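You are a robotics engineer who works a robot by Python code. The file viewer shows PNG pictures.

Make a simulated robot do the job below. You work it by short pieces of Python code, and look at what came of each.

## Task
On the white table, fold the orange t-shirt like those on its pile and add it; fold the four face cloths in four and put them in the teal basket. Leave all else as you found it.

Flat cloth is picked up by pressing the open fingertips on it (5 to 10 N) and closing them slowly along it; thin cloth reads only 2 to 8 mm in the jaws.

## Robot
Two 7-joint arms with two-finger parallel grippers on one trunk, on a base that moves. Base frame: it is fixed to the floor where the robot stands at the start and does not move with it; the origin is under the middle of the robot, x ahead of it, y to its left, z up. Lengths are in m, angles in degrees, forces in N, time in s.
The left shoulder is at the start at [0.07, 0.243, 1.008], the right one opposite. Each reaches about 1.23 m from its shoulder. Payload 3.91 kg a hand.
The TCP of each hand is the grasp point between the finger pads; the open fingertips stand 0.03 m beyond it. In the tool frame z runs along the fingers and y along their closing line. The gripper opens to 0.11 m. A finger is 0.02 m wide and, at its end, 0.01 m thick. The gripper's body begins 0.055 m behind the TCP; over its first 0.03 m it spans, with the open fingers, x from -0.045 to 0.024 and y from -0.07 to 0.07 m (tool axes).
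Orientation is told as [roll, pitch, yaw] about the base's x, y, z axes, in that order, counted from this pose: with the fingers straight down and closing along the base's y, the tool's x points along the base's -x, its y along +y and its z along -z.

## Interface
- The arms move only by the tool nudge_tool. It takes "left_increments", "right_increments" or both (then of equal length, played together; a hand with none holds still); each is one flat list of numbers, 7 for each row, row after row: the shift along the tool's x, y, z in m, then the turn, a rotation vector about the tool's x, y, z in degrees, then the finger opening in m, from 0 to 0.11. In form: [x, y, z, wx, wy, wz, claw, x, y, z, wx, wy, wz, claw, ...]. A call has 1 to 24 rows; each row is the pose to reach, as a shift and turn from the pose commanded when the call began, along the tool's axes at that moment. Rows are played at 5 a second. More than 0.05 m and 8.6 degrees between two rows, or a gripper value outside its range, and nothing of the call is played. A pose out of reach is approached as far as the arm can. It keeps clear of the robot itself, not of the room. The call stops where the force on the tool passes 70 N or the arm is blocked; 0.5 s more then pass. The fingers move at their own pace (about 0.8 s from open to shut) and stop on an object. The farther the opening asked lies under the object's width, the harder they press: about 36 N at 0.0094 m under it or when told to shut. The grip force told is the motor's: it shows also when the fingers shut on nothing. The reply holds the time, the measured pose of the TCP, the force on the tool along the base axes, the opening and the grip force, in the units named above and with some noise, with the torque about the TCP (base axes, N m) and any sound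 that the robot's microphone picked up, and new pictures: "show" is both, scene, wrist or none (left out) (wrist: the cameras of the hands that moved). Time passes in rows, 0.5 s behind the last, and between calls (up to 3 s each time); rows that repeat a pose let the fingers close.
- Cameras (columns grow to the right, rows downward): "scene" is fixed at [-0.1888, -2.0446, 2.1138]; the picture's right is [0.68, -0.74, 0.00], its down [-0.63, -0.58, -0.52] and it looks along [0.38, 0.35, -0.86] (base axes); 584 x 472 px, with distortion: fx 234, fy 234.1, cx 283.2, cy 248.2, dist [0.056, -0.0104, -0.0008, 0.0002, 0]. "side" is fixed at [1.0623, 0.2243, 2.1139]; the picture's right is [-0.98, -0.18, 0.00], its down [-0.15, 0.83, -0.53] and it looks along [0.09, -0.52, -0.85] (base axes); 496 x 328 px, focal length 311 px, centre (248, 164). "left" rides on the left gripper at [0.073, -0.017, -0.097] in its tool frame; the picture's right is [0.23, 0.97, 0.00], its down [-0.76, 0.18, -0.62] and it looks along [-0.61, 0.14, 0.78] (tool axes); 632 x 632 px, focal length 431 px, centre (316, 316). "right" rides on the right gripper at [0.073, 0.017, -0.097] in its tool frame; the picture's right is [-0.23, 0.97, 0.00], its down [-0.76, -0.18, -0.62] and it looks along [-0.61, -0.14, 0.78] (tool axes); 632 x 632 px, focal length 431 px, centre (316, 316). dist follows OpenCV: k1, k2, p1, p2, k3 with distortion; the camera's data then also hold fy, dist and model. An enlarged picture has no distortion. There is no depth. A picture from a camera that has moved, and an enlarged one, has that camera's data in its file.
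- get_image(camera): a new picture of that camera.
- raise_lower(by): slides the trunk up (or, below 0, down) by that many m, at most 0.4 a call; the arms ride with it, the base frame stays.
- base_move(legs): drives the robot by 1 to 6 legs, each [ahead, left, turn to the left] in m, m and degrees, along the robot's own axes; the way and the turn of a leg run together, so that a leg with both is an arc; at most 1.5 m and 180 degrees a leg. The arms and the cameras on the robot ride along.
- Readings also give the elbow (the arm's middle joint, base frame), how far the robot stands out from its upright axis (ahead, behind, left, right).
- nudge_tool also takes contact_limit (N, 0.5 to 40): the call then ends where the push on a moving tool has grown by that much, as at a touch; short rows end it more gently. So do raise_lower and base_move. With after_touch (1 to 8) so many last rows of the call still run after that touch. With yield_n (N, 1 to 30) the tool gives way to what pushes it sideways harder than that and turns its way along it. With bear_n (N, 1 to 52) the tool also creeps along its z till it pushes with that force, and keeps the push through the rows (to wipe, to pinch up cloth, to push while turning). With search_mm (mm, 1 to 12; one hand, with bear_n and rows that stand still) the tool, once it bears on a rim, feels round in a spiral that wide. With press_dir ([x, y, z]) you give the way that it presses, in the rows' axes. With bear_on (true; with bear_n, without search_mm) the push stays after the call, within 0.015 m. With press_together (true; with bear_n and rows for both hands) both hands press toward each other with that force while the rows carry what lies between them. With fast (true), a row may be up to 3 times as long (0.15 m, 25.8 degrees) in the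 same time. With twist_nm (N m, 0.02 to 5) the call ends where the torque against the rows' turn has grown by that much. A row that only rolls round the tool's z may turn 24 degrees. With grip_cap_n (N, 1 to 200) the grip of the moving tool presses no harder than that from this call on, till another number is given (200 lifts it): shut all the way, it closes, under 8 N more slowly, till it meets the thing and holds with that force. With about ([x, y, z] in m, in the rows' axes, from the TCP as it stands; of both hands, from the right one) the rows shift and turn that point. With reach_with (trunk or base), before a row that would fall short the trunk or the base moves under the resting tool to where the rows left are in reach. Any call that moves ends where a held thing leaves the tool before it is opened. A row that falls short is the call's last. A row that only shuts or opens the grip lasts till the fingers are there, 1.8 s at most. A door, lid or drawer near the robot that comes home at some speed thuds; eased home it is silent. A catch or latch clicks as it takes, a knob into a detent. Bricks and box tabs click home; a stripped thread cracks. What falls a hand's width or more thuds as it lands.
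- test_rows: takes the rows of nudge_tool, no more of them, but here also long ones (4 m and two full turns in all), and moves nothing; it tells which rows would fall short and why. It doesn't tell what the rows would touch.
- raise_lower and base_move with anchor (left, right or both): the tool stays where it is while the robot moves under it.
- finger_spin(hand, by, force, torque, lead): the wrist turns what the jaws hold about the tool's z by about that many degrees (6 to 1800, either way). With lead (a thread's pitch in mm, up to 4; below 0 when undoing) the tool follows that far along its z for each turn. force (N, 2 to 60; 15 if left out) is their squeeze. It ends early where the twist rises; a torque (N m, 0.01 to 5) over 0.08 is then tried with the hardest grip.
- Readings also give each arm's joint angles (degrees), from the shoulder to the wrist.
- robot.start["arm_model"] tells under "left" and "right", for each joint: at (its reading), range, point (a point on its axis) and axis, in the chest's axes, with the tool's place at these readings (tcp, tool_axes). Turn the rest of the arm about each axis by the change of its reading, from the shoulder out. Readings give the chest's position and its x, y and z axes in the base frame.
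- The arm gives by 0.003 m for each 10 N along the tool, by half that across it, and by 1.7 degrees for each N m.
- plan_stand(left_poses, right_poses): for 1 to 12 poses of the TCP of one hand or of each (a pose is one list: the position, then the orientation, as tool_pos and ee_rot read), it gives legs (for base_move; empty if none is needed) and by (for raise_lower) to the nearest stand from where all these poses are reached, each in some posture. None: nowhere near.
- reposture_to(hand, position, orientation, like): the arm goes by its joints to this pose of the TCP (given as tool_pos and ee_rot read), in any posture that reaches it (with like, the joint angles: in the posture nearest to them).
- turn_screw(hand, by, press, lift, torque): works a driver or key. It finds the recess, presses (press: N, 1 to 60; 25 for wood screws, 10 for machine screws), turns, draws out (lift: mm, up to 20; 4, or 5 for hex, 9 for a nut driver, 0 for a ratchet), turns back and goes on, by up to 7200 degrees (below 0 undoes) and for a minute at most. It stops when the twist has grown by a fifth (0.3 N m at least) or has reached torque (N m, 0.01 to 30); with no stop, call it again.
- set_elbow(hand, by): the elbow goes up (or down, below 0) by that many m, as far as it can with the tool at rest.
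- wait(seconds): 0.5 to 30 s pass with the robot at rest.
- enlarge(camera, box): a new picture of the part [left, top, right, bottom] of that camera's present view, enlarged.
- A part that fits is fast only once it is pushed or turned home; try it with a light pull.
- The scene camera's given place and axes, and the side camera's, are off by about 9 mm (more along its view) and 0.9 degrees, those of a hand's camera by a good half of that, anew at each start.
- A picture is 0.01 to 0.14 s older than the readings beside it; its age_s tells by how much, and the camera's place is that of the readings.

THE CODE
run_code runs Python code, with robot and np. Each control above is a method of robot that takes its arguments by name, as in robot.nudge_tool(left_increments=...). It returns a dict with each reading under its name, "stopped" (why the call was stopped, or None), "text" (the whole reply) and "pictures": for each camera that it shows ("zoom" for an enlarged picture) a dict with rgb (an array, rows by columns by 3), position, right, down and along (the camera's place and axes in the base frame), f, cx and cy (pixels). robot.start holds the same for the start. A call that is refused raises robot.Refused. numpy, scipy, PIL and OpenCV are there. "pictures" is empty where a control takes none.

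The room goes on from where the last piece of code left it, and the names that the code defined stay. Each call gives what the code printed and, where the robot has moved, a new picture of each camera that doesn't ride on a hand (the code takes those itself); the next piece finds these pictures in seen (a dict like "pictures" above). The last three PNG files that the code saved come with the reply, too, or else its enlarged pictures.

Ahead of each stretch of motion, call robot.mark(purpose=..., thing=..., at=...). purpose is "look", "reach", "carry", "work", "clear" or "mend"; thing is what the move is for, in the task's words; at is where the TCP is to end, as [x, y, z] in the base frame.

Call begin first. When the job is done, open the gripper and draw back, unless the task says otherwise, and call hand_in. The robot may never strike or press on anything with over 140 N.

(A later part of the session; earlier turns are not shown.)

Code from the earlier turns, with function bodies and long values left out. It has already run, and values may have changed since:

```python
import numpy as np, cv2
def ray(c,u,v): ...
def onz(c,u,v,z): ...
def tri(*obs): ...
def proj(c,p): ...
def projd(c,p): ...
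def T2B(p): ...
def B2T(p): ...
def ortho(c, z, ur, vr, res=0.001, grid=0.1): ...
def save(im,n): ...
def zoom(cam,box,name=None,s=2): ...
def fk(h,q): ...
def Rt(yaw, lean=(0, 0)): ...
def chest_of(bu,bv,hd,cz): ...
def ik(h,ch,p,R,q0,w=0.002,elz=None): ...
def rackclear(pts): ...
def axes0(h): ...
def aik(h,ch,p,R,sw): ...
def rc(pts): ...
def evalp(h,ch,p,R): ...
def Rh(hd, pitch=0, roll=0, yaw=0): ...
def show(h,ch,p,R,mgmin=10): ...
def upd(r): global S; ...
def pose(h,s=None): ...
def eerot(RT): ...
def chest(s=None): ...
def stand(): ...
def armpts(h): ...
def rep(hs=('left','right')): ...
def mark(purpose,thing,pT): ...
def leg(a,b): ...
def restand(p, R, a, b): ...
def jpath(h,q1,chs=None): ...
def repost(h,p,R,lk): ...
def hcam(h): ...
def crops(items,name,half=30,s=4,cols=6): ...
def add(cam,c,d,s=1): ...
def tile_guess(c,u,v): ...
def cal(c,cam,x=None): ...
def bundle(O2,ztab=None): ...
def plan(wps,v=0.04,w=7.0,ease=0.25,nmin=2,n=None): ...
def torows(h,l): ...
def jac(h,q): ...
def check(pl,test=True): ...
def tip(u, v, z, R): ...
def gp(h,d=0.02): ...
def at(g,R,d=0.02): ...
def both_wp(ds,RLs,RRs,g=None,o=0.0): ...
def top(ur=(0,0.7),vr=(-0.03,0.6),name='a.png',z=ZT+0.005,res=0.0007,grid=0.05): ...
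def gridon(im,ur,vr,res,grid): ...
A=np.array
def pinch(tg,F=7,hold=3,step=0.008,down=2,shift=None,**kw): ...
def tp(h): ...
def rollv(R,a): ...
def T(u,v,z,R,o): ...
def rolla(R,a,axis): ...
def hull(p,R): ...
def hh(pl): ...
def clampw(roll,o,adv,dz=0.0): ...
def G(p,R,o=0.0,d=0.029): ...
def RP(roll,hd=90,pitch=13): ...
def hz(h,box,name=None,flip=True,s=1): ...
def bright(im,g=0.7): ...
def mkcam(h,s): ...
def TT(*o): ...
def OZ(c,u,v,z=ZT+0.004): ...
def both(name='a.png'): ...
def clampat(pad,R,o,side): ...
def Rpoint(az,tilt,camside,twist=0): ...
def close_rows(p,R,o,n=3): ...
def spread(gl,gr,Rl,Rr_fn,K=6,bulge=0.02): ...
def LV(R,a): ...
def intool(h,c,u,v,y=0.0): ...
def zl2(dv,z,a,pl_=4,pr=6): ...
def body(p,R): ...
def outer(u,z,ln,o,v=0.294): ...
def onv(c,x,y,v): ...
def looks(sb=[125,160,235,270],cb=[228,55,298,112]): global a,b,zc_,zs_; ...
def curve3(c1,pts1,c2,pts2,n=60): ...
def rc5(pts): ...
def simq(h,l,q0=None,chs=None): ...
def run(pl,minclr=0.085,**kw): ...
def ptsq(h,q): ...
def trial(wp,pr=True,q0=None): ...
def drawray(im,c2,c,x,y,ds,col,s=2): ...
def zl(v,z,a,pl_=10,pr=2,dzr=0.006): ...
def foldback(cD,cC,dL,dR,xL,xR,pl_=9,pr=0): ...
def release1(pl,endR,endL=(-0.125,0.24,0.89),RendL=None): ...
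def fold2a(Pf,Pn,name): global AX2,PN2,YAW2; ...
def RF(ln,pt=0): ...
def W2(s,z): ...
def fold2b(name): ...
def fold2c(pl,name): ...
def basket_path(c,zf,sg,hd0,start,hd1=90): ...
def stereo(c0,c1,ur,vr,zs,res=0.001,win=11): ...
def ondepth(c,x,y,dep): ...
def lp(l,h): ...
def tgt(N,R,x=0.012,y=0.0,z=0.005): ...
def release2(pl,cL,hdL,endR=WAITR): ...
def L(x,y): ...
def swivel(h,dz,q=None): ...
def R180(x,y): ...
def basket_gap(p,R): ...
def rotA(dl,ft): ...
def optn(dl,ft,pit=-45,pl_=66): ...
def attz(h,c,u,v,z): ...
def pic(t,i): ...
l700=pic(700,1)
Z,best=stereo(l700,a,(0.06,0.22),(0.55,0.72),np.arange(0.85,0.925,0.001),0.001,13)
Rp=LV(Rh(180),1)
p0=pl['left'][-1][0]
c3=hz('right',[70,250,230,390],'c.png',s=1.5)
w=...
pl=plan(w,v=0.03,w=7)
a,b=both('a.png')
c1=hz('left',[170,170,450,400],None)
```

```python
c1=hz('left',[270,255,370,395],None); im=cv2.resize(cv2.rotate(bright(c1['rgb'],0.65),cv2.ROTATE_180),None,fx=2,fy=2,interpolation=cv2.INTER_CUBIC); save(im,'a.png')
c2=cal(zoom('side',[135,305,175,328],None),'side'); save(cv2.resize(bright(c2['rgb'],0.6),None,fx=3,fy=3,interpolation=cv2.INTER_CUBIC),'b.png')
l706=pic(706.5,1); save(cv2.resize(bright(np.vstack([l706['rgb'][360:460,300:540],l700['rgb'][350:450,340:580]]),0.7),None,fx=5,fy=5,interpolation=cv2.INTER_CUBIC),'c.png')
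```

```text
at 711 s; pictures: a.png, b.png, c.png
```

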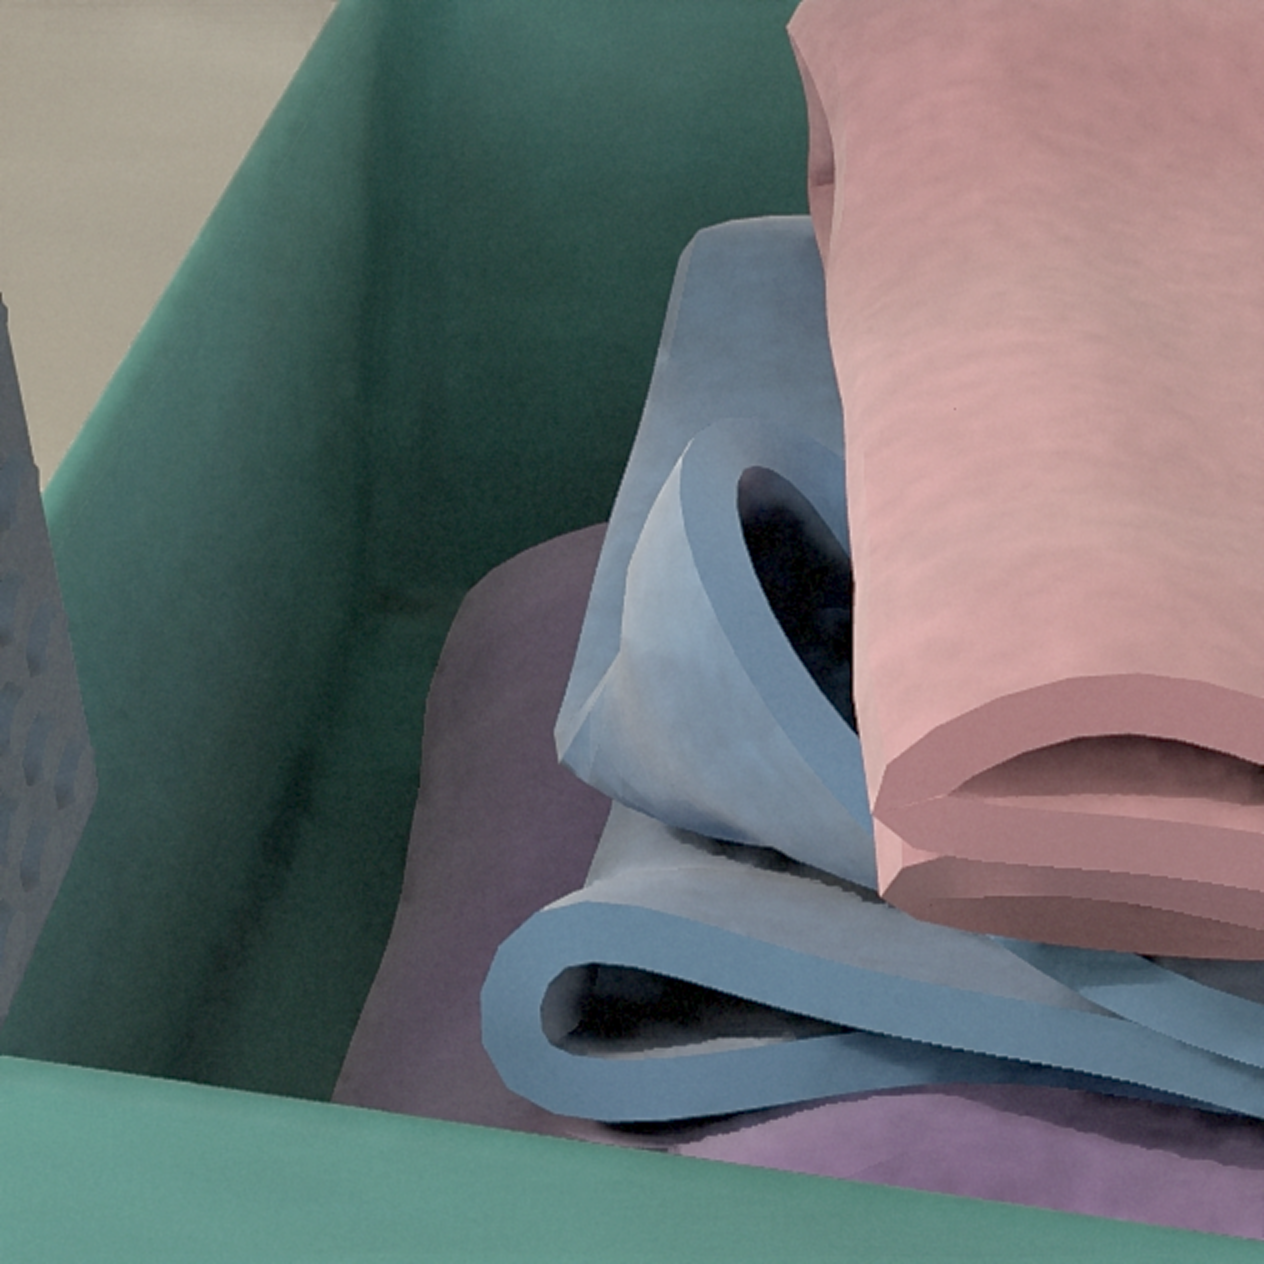

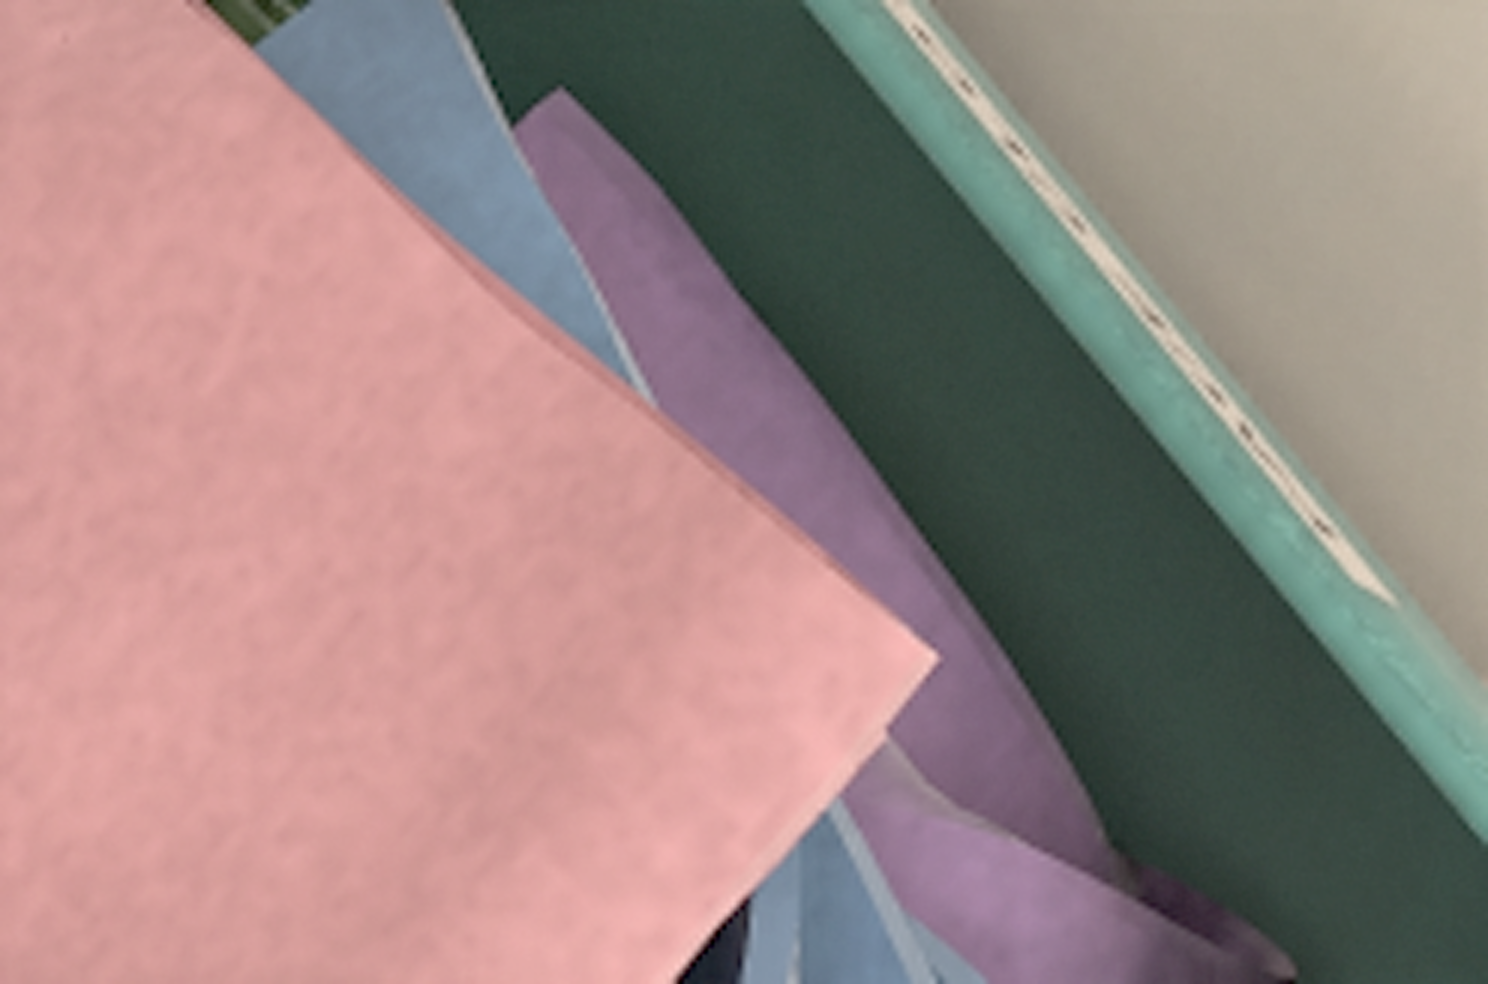

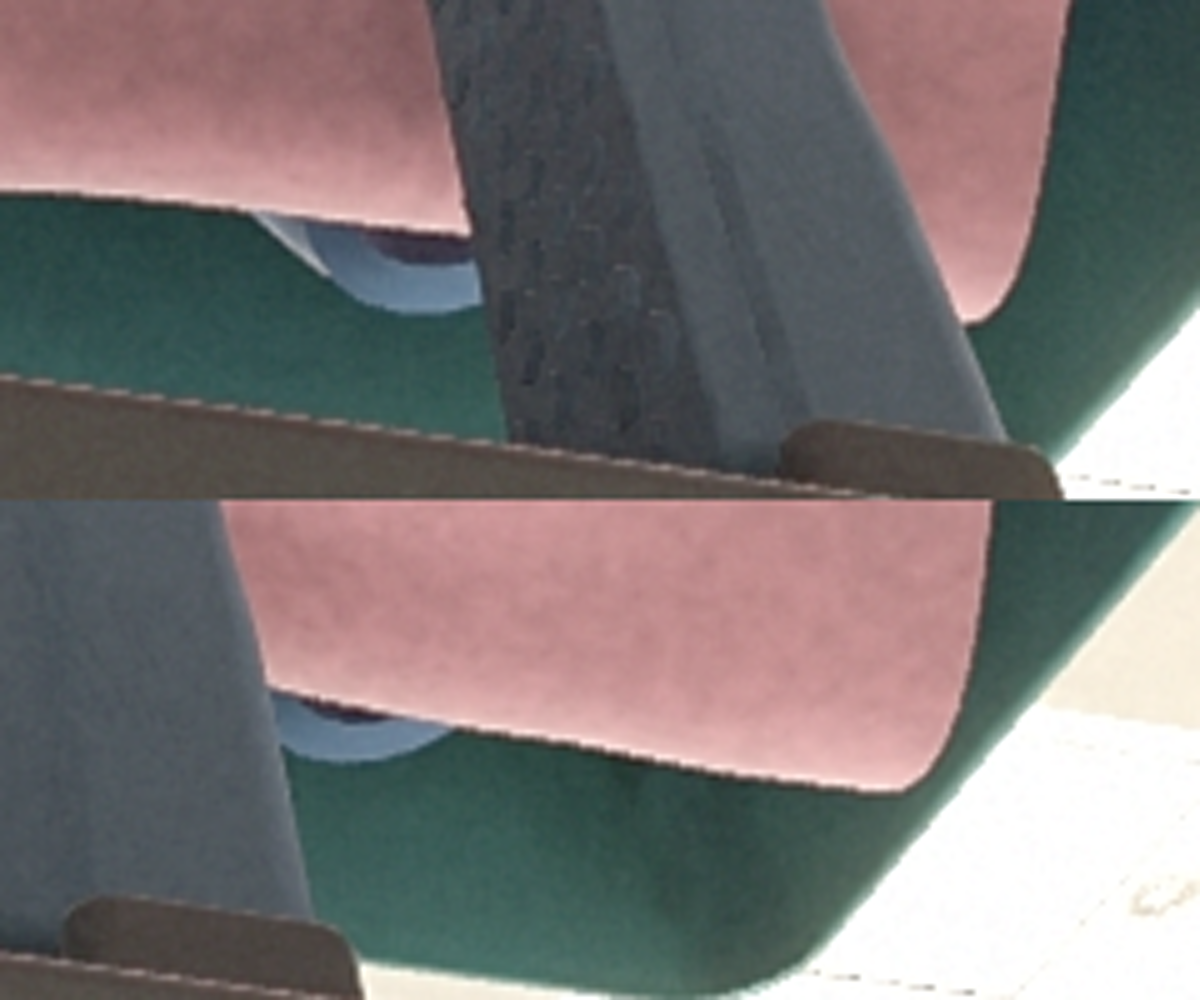

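```python
def Q1(x,y): return (c1,632-x/2,632-y/2)
print('flap tip',TT(Q1(700,440),(l700,340+345/5,350+(755-500)/5)),TT(Q1(700,440),(l706,300+415/5,360+305/5)))
print('flap edge (bottom layer)',curve3(c1,[Q1(770,680)[1:],Q1(840,780)[1:]],c2,[(x/3,y/3) for x,y in [(800,830),(775,900),(768,980)]]))
print('pink corner',TT(Q1(875,812),(c2,938/3,657/3)))
print('lower blue edge',curve3(c1,[Q1(700,925)[1:],Q1(820,965)[1:]],c2,[(x/3,y/3) for x,y in [(830,800),(880,890),(925,980),(950,1030)]]))
for z in (0.86,0.87,0.88): print(z,'kink',OZ(*Q1(558,750),z),'fold',OZ(*Q1(750,845),z),'blue far corner',OZ(*Q1(690,240),z),'lower loop top',OZ(*Q1(590,905),z))
for z in (0.89,0.90): print(z,'pink edge',OZ(*Q1(850,500),z),OZ(*Q1(830,280),z),OZ(*Q1(790,30),z))
```

```text
flap tip (array([0.0591, 0.6045, 0.8898]), [0.0005, 0.0005]) (array([0.0604, 0.6056, 0.8876]), [0.0016, 0.0016])
flap edge (bottom layer) [(array([0.0676, 0.5879, 0.8802]), 0.0003), (array([0.073 , 0.5853, 0.8745]), 0.0)]
pink corner (array([0.0762, 0.5591, 0.8884]), [0.0002, 0.0002])
lower blue edge [(array([0.0649, 0.5787, 0.8654]), 0.0), (array([0.0734, 0.5775, 0.8643]), 0.0)]
0.86 kink [0.0507 0.608  0.86  ] fold [0.0666 0.5984 0.86  ] blue far corner [0.0482 0.7077 0.86  ] lower loop top [0.0563 0.5873 0.86  ]
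0.87 kink [0.0526 0.5914 0.87  ] fold [0.0674 0.5825 0.87  ] blue far corner [0.0502 0.6846 0.87  ] lower loop top [0.0578 0.5721 0.87  ]
0.88 kink [0.0545 0.5749 0.88  ] fold [0.0683 0.5665 0.88  ] blue far corner [0.0523 0.6615 0.88  ] lower loop top [0.0593 0.5569 0.88  ]
0.89 pink edge [0.0709 0.5972 0.89  ] [0.0659 0.6342 0.89  ] [0.0571 0.6882 0.89  ]
0.9 pink edge [0.0716 0.5774 0.9   ] [0.067  0.6115 0.9   ] [0.0589 0.661  0.9   ]
at 711 s; pictures: none, as the robot has not moved
```

```python
def T_(u,v,z,R,o=0.0): return (tip(u,v,z,R),R,o)
for hd,pt,rl in [(90,20,0),(90,20,8),(90,28,8)]:
    Rb=rollv(Rh(hd,pt),rl)
    w={'left':[T_(0.06,0.56,0.93,Rb,0.02),T_(0.052,0.622,0.912,Rb),T_(0.052,0.637,0.888,Rb),T_(0.053,0.624,0.878,Rb),T_(0.054,0.578,0.878,Rb),T_(0.054,0.565,0.893,Rb),T_(0.062,0.515,0.928,Rb)]}
    pl=plan(w,v=0.016,w=5)
    for dz in (0,-0.08,-0.12):
        Q,E,C,er=simq('left',pl['left'],swivel('left',dz) if dz else None); print(hd,pt,rl,dz,len(pl['left']),'C',C.min().round(3),'q6',Q[:,5].min().round(),er.round(4))
```

```text
90 20 0 0 26 C 0.073 q6 -83.0 0.0
90 20 0 -0.08 26 C 0.098 q6 -91.0 0.0
90 20 0 -0.12 26 C 0.116 q6 -94.0 0.0
90 20 8 0 26 C 0.081 q6 -90.0 0.0
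90 20 8 -0.08 26 C 0.109 q6 -97.0 0.0
90 20 8 -0.12 26 C 0.127 q6 -99.0 0.0
90 28 8 0 25 C 0.088 q6 -89.0 0.0
90 28 8 -0.08 25 C 0.115 q6 -94.0 0.0
90 28 8 -0.12 25 C 0.131 q6 -96.0 0.0
at 711 s; pictures: none, as the robot has not moved
```

```python
Rb=rollv(Rh(90,22),3)
mark('mend','turned-up corner of the blue face cloth',tip(0.052,0.637,0.888,Rb))
r=upd(robot.set_elbow(hand='left',by=-0.15)); rep(['left']); print(rc5(armpts('left')))
w={'left':[T_(0.06,0.56,0.93,Rb,0.02),T_(0.052,0.618,0.914,Rb),T_(0.0515,0.637,0.893,Rb)]}
pl=plan(w,v=0.022,w=5); check(pl,False)
w2={'left':w['left']+[T_(0.0525,0.626,0.878,Rb),T_(0.054,0.578,0.878,Rb),T_(0.054,0.565,0.893,Rb),T_(0.062,0.515,0.928,Rb)]}
check(plan(w2,v=0.016,w=5),False)
```

```text
left p [0.0741 0.4644 0.9518] z [ 0.04  0.37 -0.93] y [-1.    0.09 -0.01] open 0.0586 grip 0.1 F [-0.2  0.8 -0.3] q [ 32.  29. -32.  94.  22. -95.  58.] el [-0.37  0.17  1.02] clr 0.21
t 712.5 stopped None stand [-0.177 -0.397 55.6  ] chest z 1.413 []
0.20079064832421578
left 10 rows; qend [ 43.  26. -33.  67.  21. -85.  50.] margin [ 99.  49. 114.  52. 142.  21. 115.] err 0.000 el end [-0.31  0.22  1.07] el zmin 1.02 umax -0.31 clr 0.13
left 26 rows; qend [ 36.  28. -33.  88.  20. -96.  58.] margin [ 99.  49. 114.  52. 142.  19. 114.] err 0.000 el end [-0.35  0.19  1.03] el zmin 1.02 umax -0.31 clr 0.13
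at 712 s; pictures: scene, side
```

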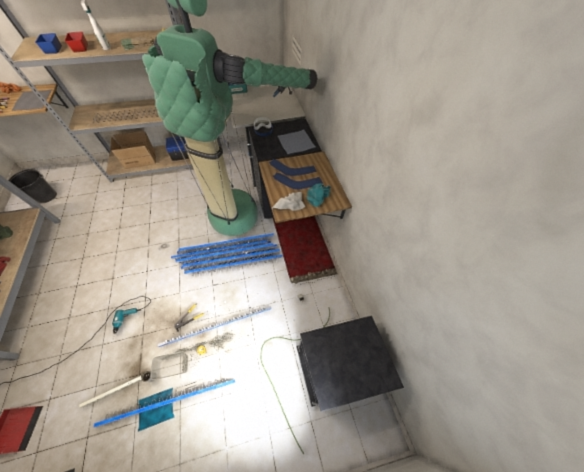

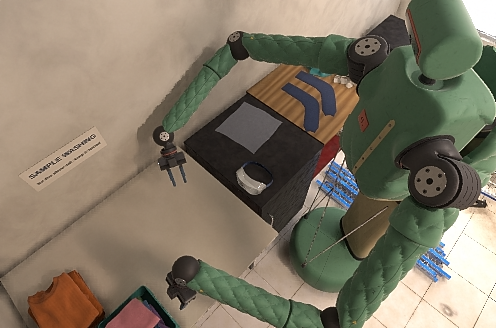

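```python
mark('mend','turned-up corner of the blue face cloth',pl['left'][-1][0]); run(pl); rep(['left']); a,b=both(None); save(cv2.resize(cv2.rotate(bright(a['rgb'][0:440,60:560],0.7),cv2.ROTATE_180),None,fx=2.4,fy=2.4,interpolation=cv2.INTER_CUBIC),'a.png')
```

```text
left p [0.0517 0.6264 0.9232] z [-0.05  0.38 -0.92] y [-1.    0.    0.06] open 0.0 grip 27.7 F [-0.2  1.  -0.1] q [ 42.  26. -32.  69.  20. -86.  50.] el [-0.32  0.22  1.07] clr 0.14
t 715.4 stopped None stand [-0.177 -0.397 55.6  ] chest z 1.4129 []
at 715 s; pictures: scene, side, a.png
```

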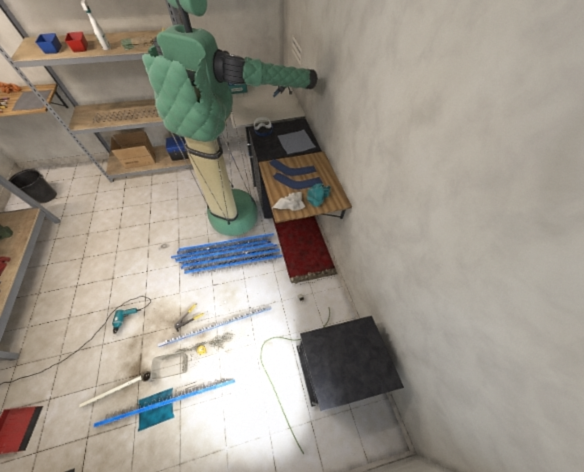

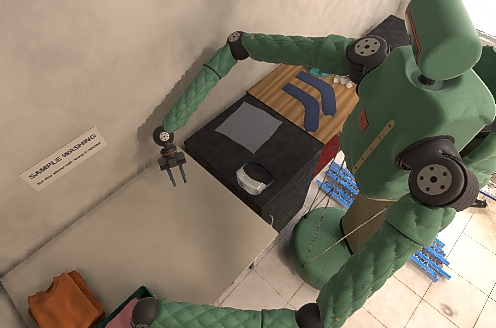

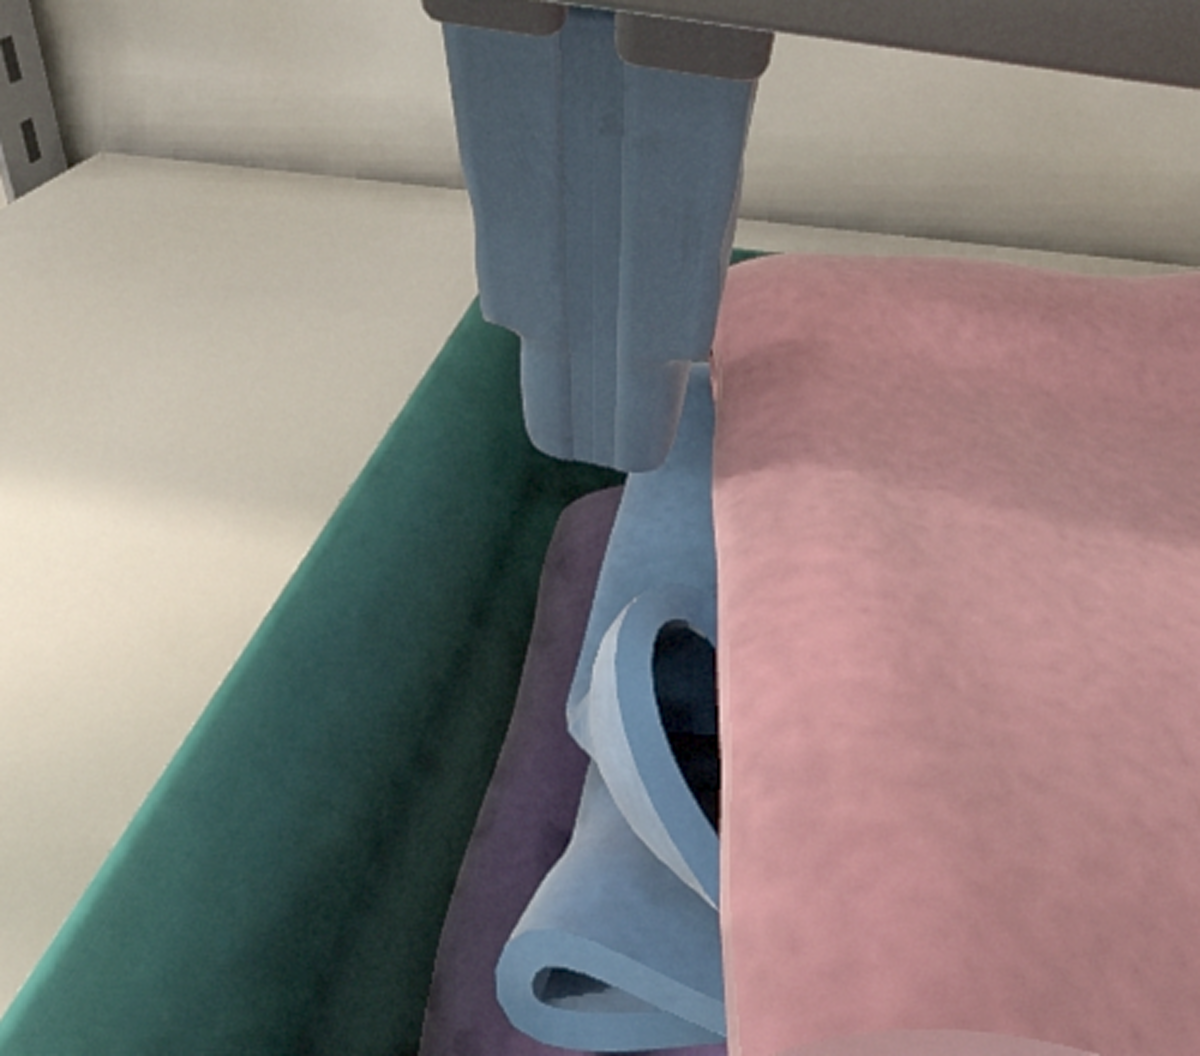

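```python
w={'left':[T_(0.0545,0.629,0.878,Rb),T_(0.057,0.605,0.876,Rb),T_(0.059,0.578,0.877,Rb),T_(0.058,0.566,0.892,Rb),T_(0.056,0.555,0.915,Rb)]}
pl=plan(w,v=0.009,w=5); check(pl,False)
mark('mend','turned-up corner of the blue face cloth',w['left'][2][0]); run(pl); rep(['left']); a,b=both(None); save(cv2.resize(cv2.rotate(bright(a['rgb'][0:440,60:560],0.7),cv2.ROTATE_180),None,fx=2.4,fy=2.4,interpolation=cv2.INTER_CUBIC),'a.png'); c4=cal(zoom('scene',[222,72,256,98],'c.png',s=2),'scene')
```

```text
left 16 rows; qend [ 37.  27. -32.  82.  20. -93.  55.] margin [103.  48. 115.  62. 144.  22. 117.] err 0.000 el end [-0.34  0.2   1.04] el zmin 1.04 umax -0.31 clr 0.13
left p [0.0578 0.5441 0.9462] z [-0.05  0.37 -0.93] y [-1.    0.    0.05] open 0.0 grip 27.9 F [ 0.1  1.  -0.1] q [ 37.  28. -31.  83.  20. -94.  56.] el [-0.35  0.2   1.04] clr 0.17
t 718.9 stopped None stand [-0.177 -0.397 55.6  ] chest z 1.413 []
at 719 s; pictures: scene, side, a.png, c.png
```

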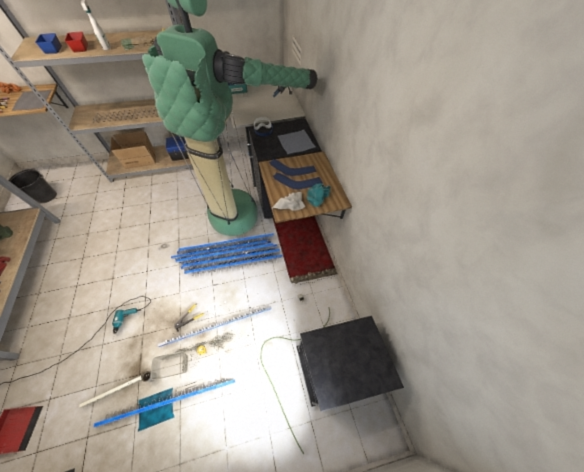

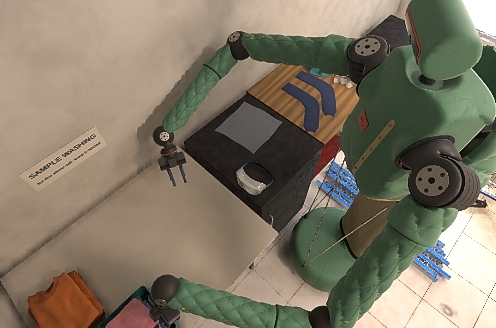

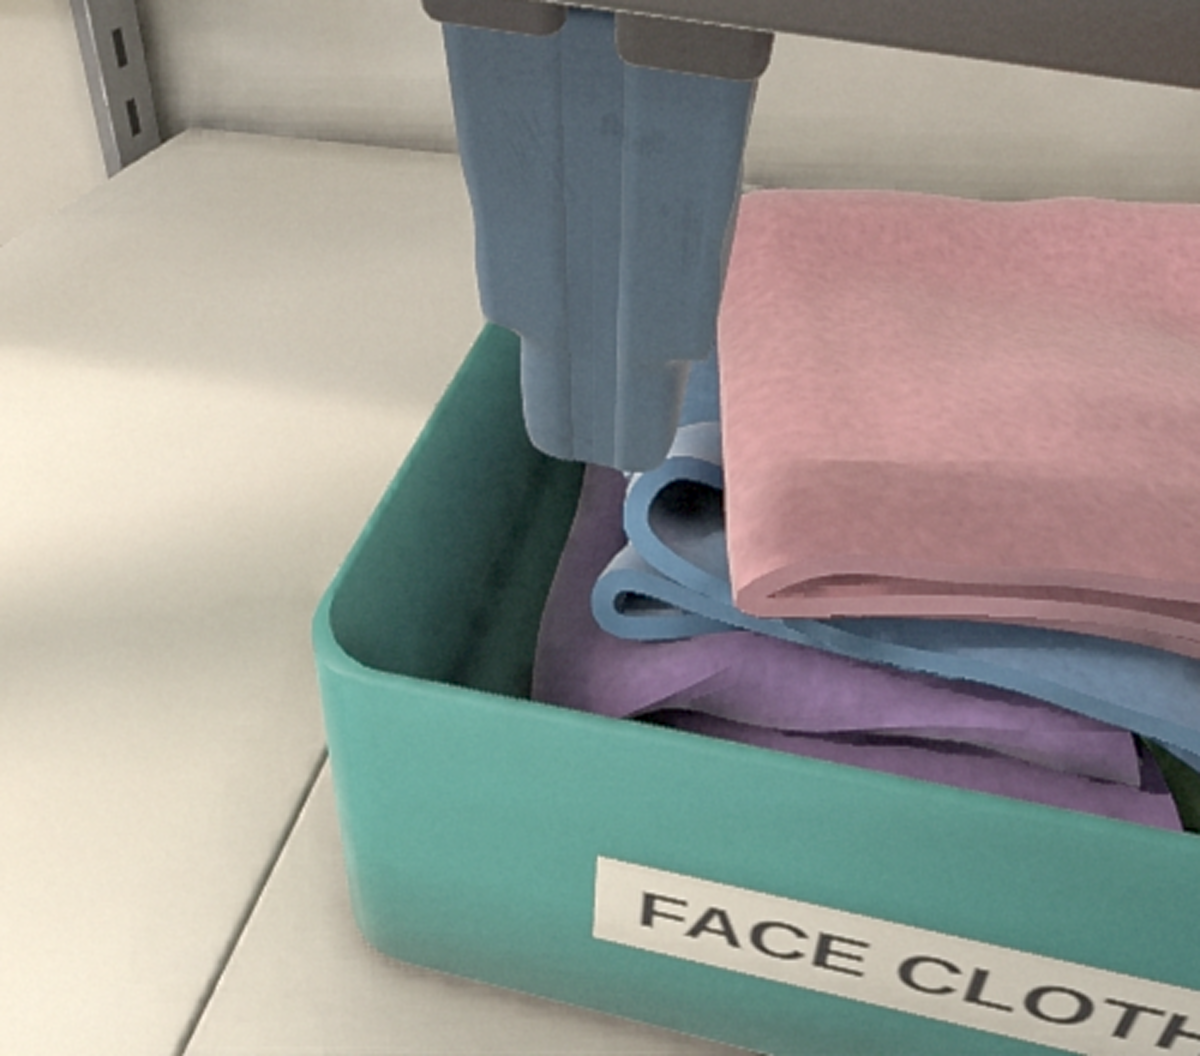

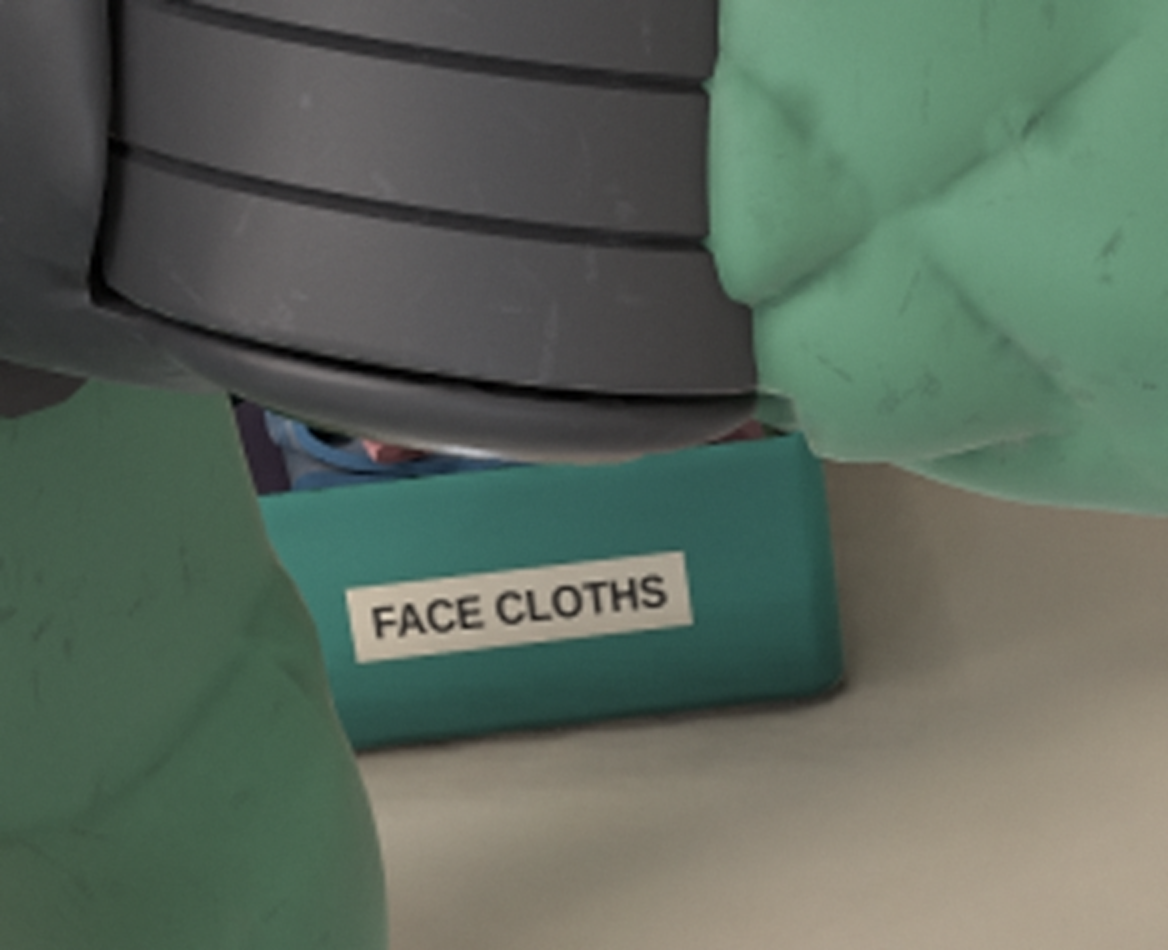

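```python
rep(['left','right'])
pl=plan({'left':[G((0.08,0.46,0.96),Rh(85,25),0.05),G((0.12,0.30,0.98),Rh(70,32),0.08)]},v=0.035)
print(check(pl,False))
print(hh(pl))
```

```text
left p [0.0578 0.5441 0.9462] z [-0.05  0.37 -0.93] y [-1.    0.    0.05] open 0.0 grip 27.9 F [ 0.1  1.  -0.1] q [ 37.  28. -31.  83.  20. -94.  56.] el [-0.35  0.2   1.04] clr 0.17
right p [0.4487 0.1622 0.9506] z [-0.65  0.29 -0.71] y [-0.4  -0.91 -0.  ] open 0.036 grip 0.2 F [-1.5  1.7  0.7] q [ 70.  45. -95.  83. 126. -55. -85.] el [ 0.58 -0.36  1.27] 
t 718.9 stopped None stand [-0.177 -0.397 55.6  ] chest z 1.413 []
left 10 rows; qend [ 27.  28. -41. 115.  13. -98.  58.] margin [ 93.  50. 106.  29. 144.  17. 113.] err 0.000 el end [-0.39  0.14  0.99] el zmin 0.99 umax -0.35 clr 0.17
None
[0.4   0.392 0.379 0.361 0.342 0.325 0.308 0.292 0.28  0.274]
at 719 s; pictures: none, as the robot has not moved
```

```python
mark('clear','face cloths in the teal basket',(0.12,0.30,1.0))
r=run(pl)
rep(['left','right'])
both('a.png')
```

```text
left p [0.1148 0.2856 1.0042] z [ 0.18  0.5  -0.85] y [-0.94  0.34 -0.  ] open 0.0803 grip 0.1 F [-0.3  1.1  0. ] q [ 27.  28. -41. 116.  13. -98.  59.] el [-0.39  0.14  0.99] clr 0.32
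right p [0.4487 0.1621 0.9506] z [-0.65  0.29 -0.71] y [-0.4  -0.91 -0.  ] open 0.036 grip 0.0 F [-1.6  1.6  0.8] q [ 70.  45. -95.  82. 126. -55. -85.] el [ 0.57 -0.36  1.27] 
t 721.6 stopped None stand [-0.177 -0.397 55.6  ] chest z 1.4131 []
at 722 s; pictures: scene, side, a.png
```

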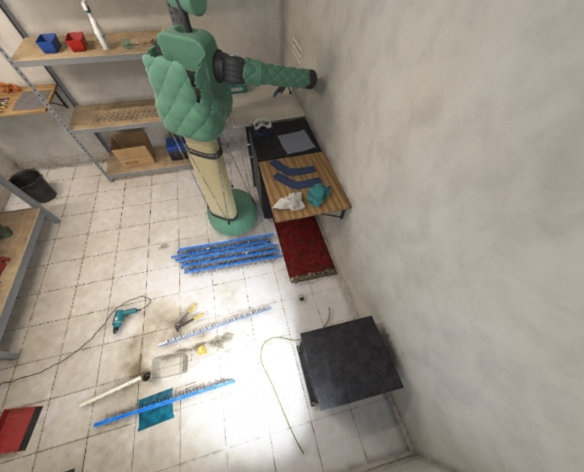

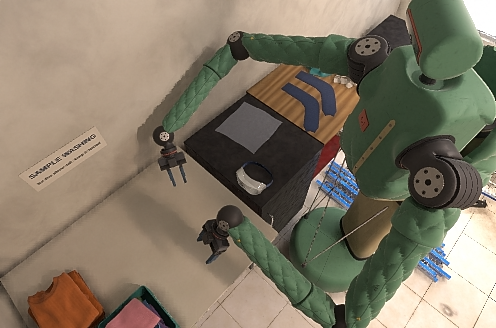

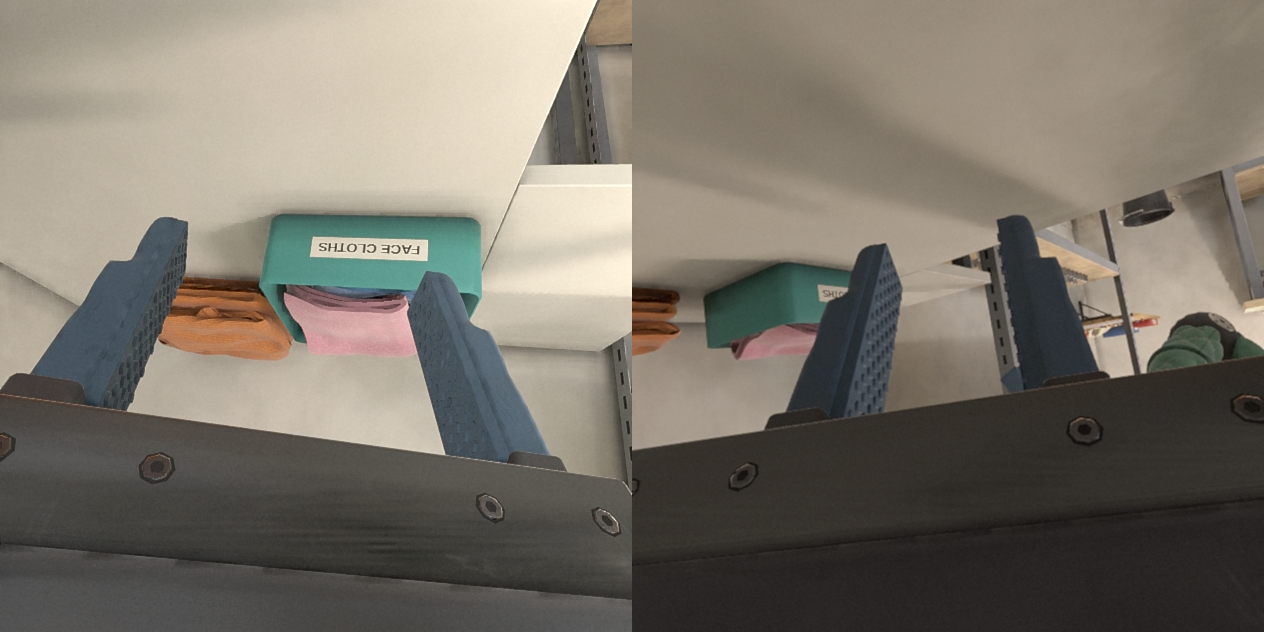

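```python
from PIL import Image
z1=robot.enlarge(camera='side',box=[10,250,190,328])['pictures']['zoom']['rgb']
z2=robot.enlarge(camera='left',box=[140,190,500,400])['pictures']['zoom']['rgb']
Image.fromarray(np.asarray(z1).astype(np.uint8)).save('f1.png')
Image.fromarray(np.asarray(z2).astype(np.uint8)[::-1,::-1]).save('f2.png')
a=robot.start['pictures']['scene']['rgb']; b=robot.get_image(camera='scene')['pictures']['scene']['rgb']
c=robot.start['pictures']['side']['rgb']; d=robot.get_image(camera='side')['pictures']['side']['rgb']
W=Image.new('RGB',(1168,800))
for im,xy in ((a,(0,0)),(b,(584,0)),(c,(0,472)),(d,(584,472))):
    W.paste(Image.fromarray(np.asarray(im).astype(np.uint8)),xy)
W.save('f3.png')
```

```text
at 722 s; pictures: f1.png, f2.png, f3.png
```

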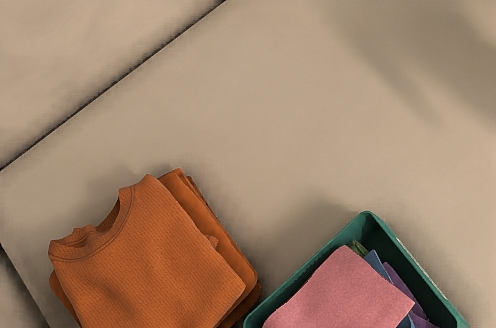

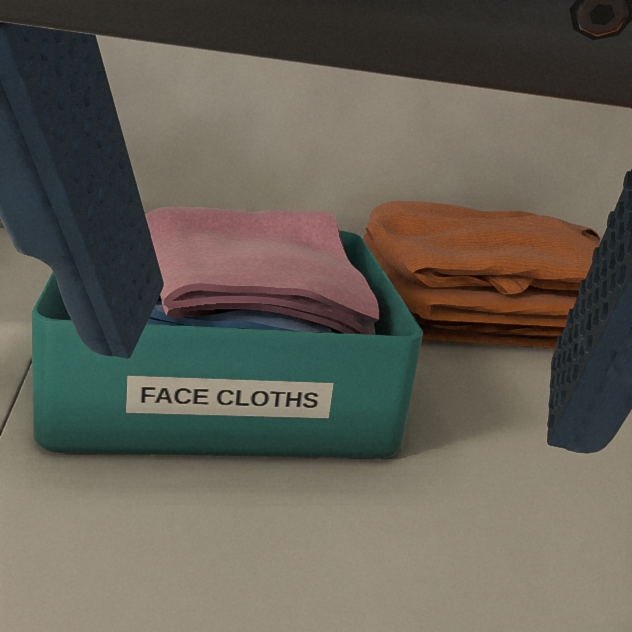

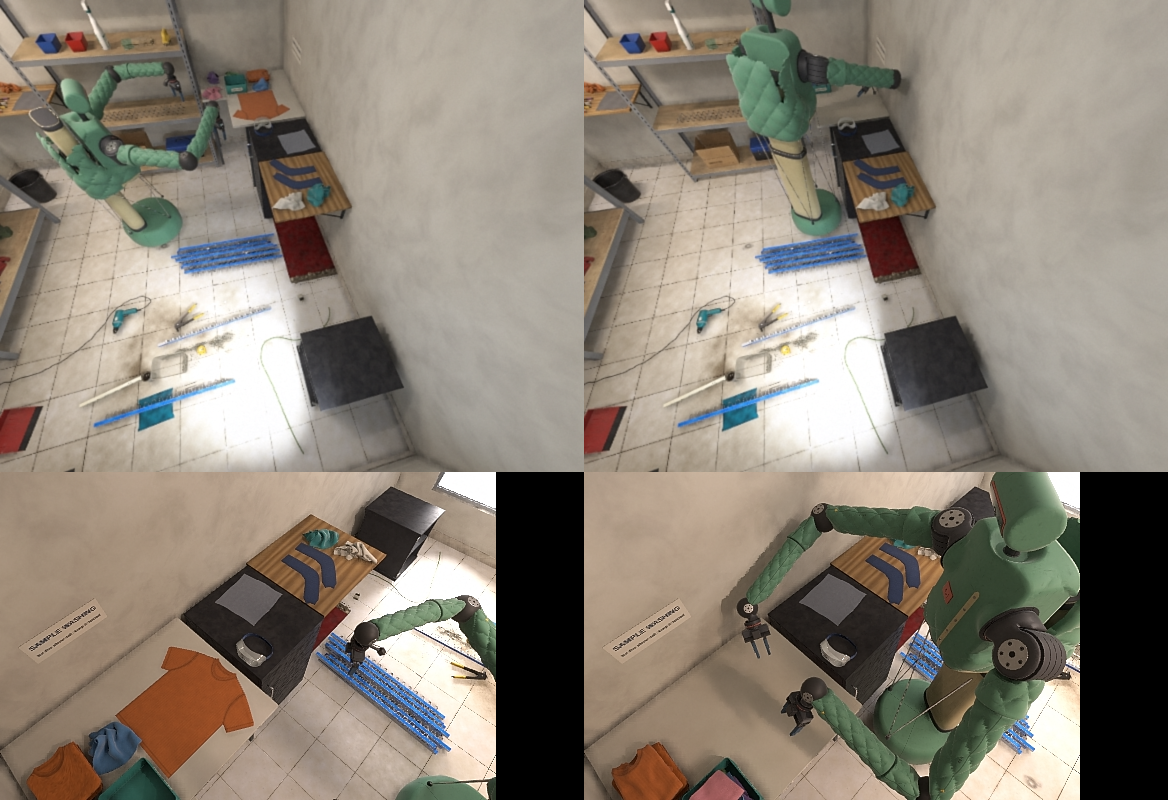

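Request:
hand_in()

```text
Handed in.
```

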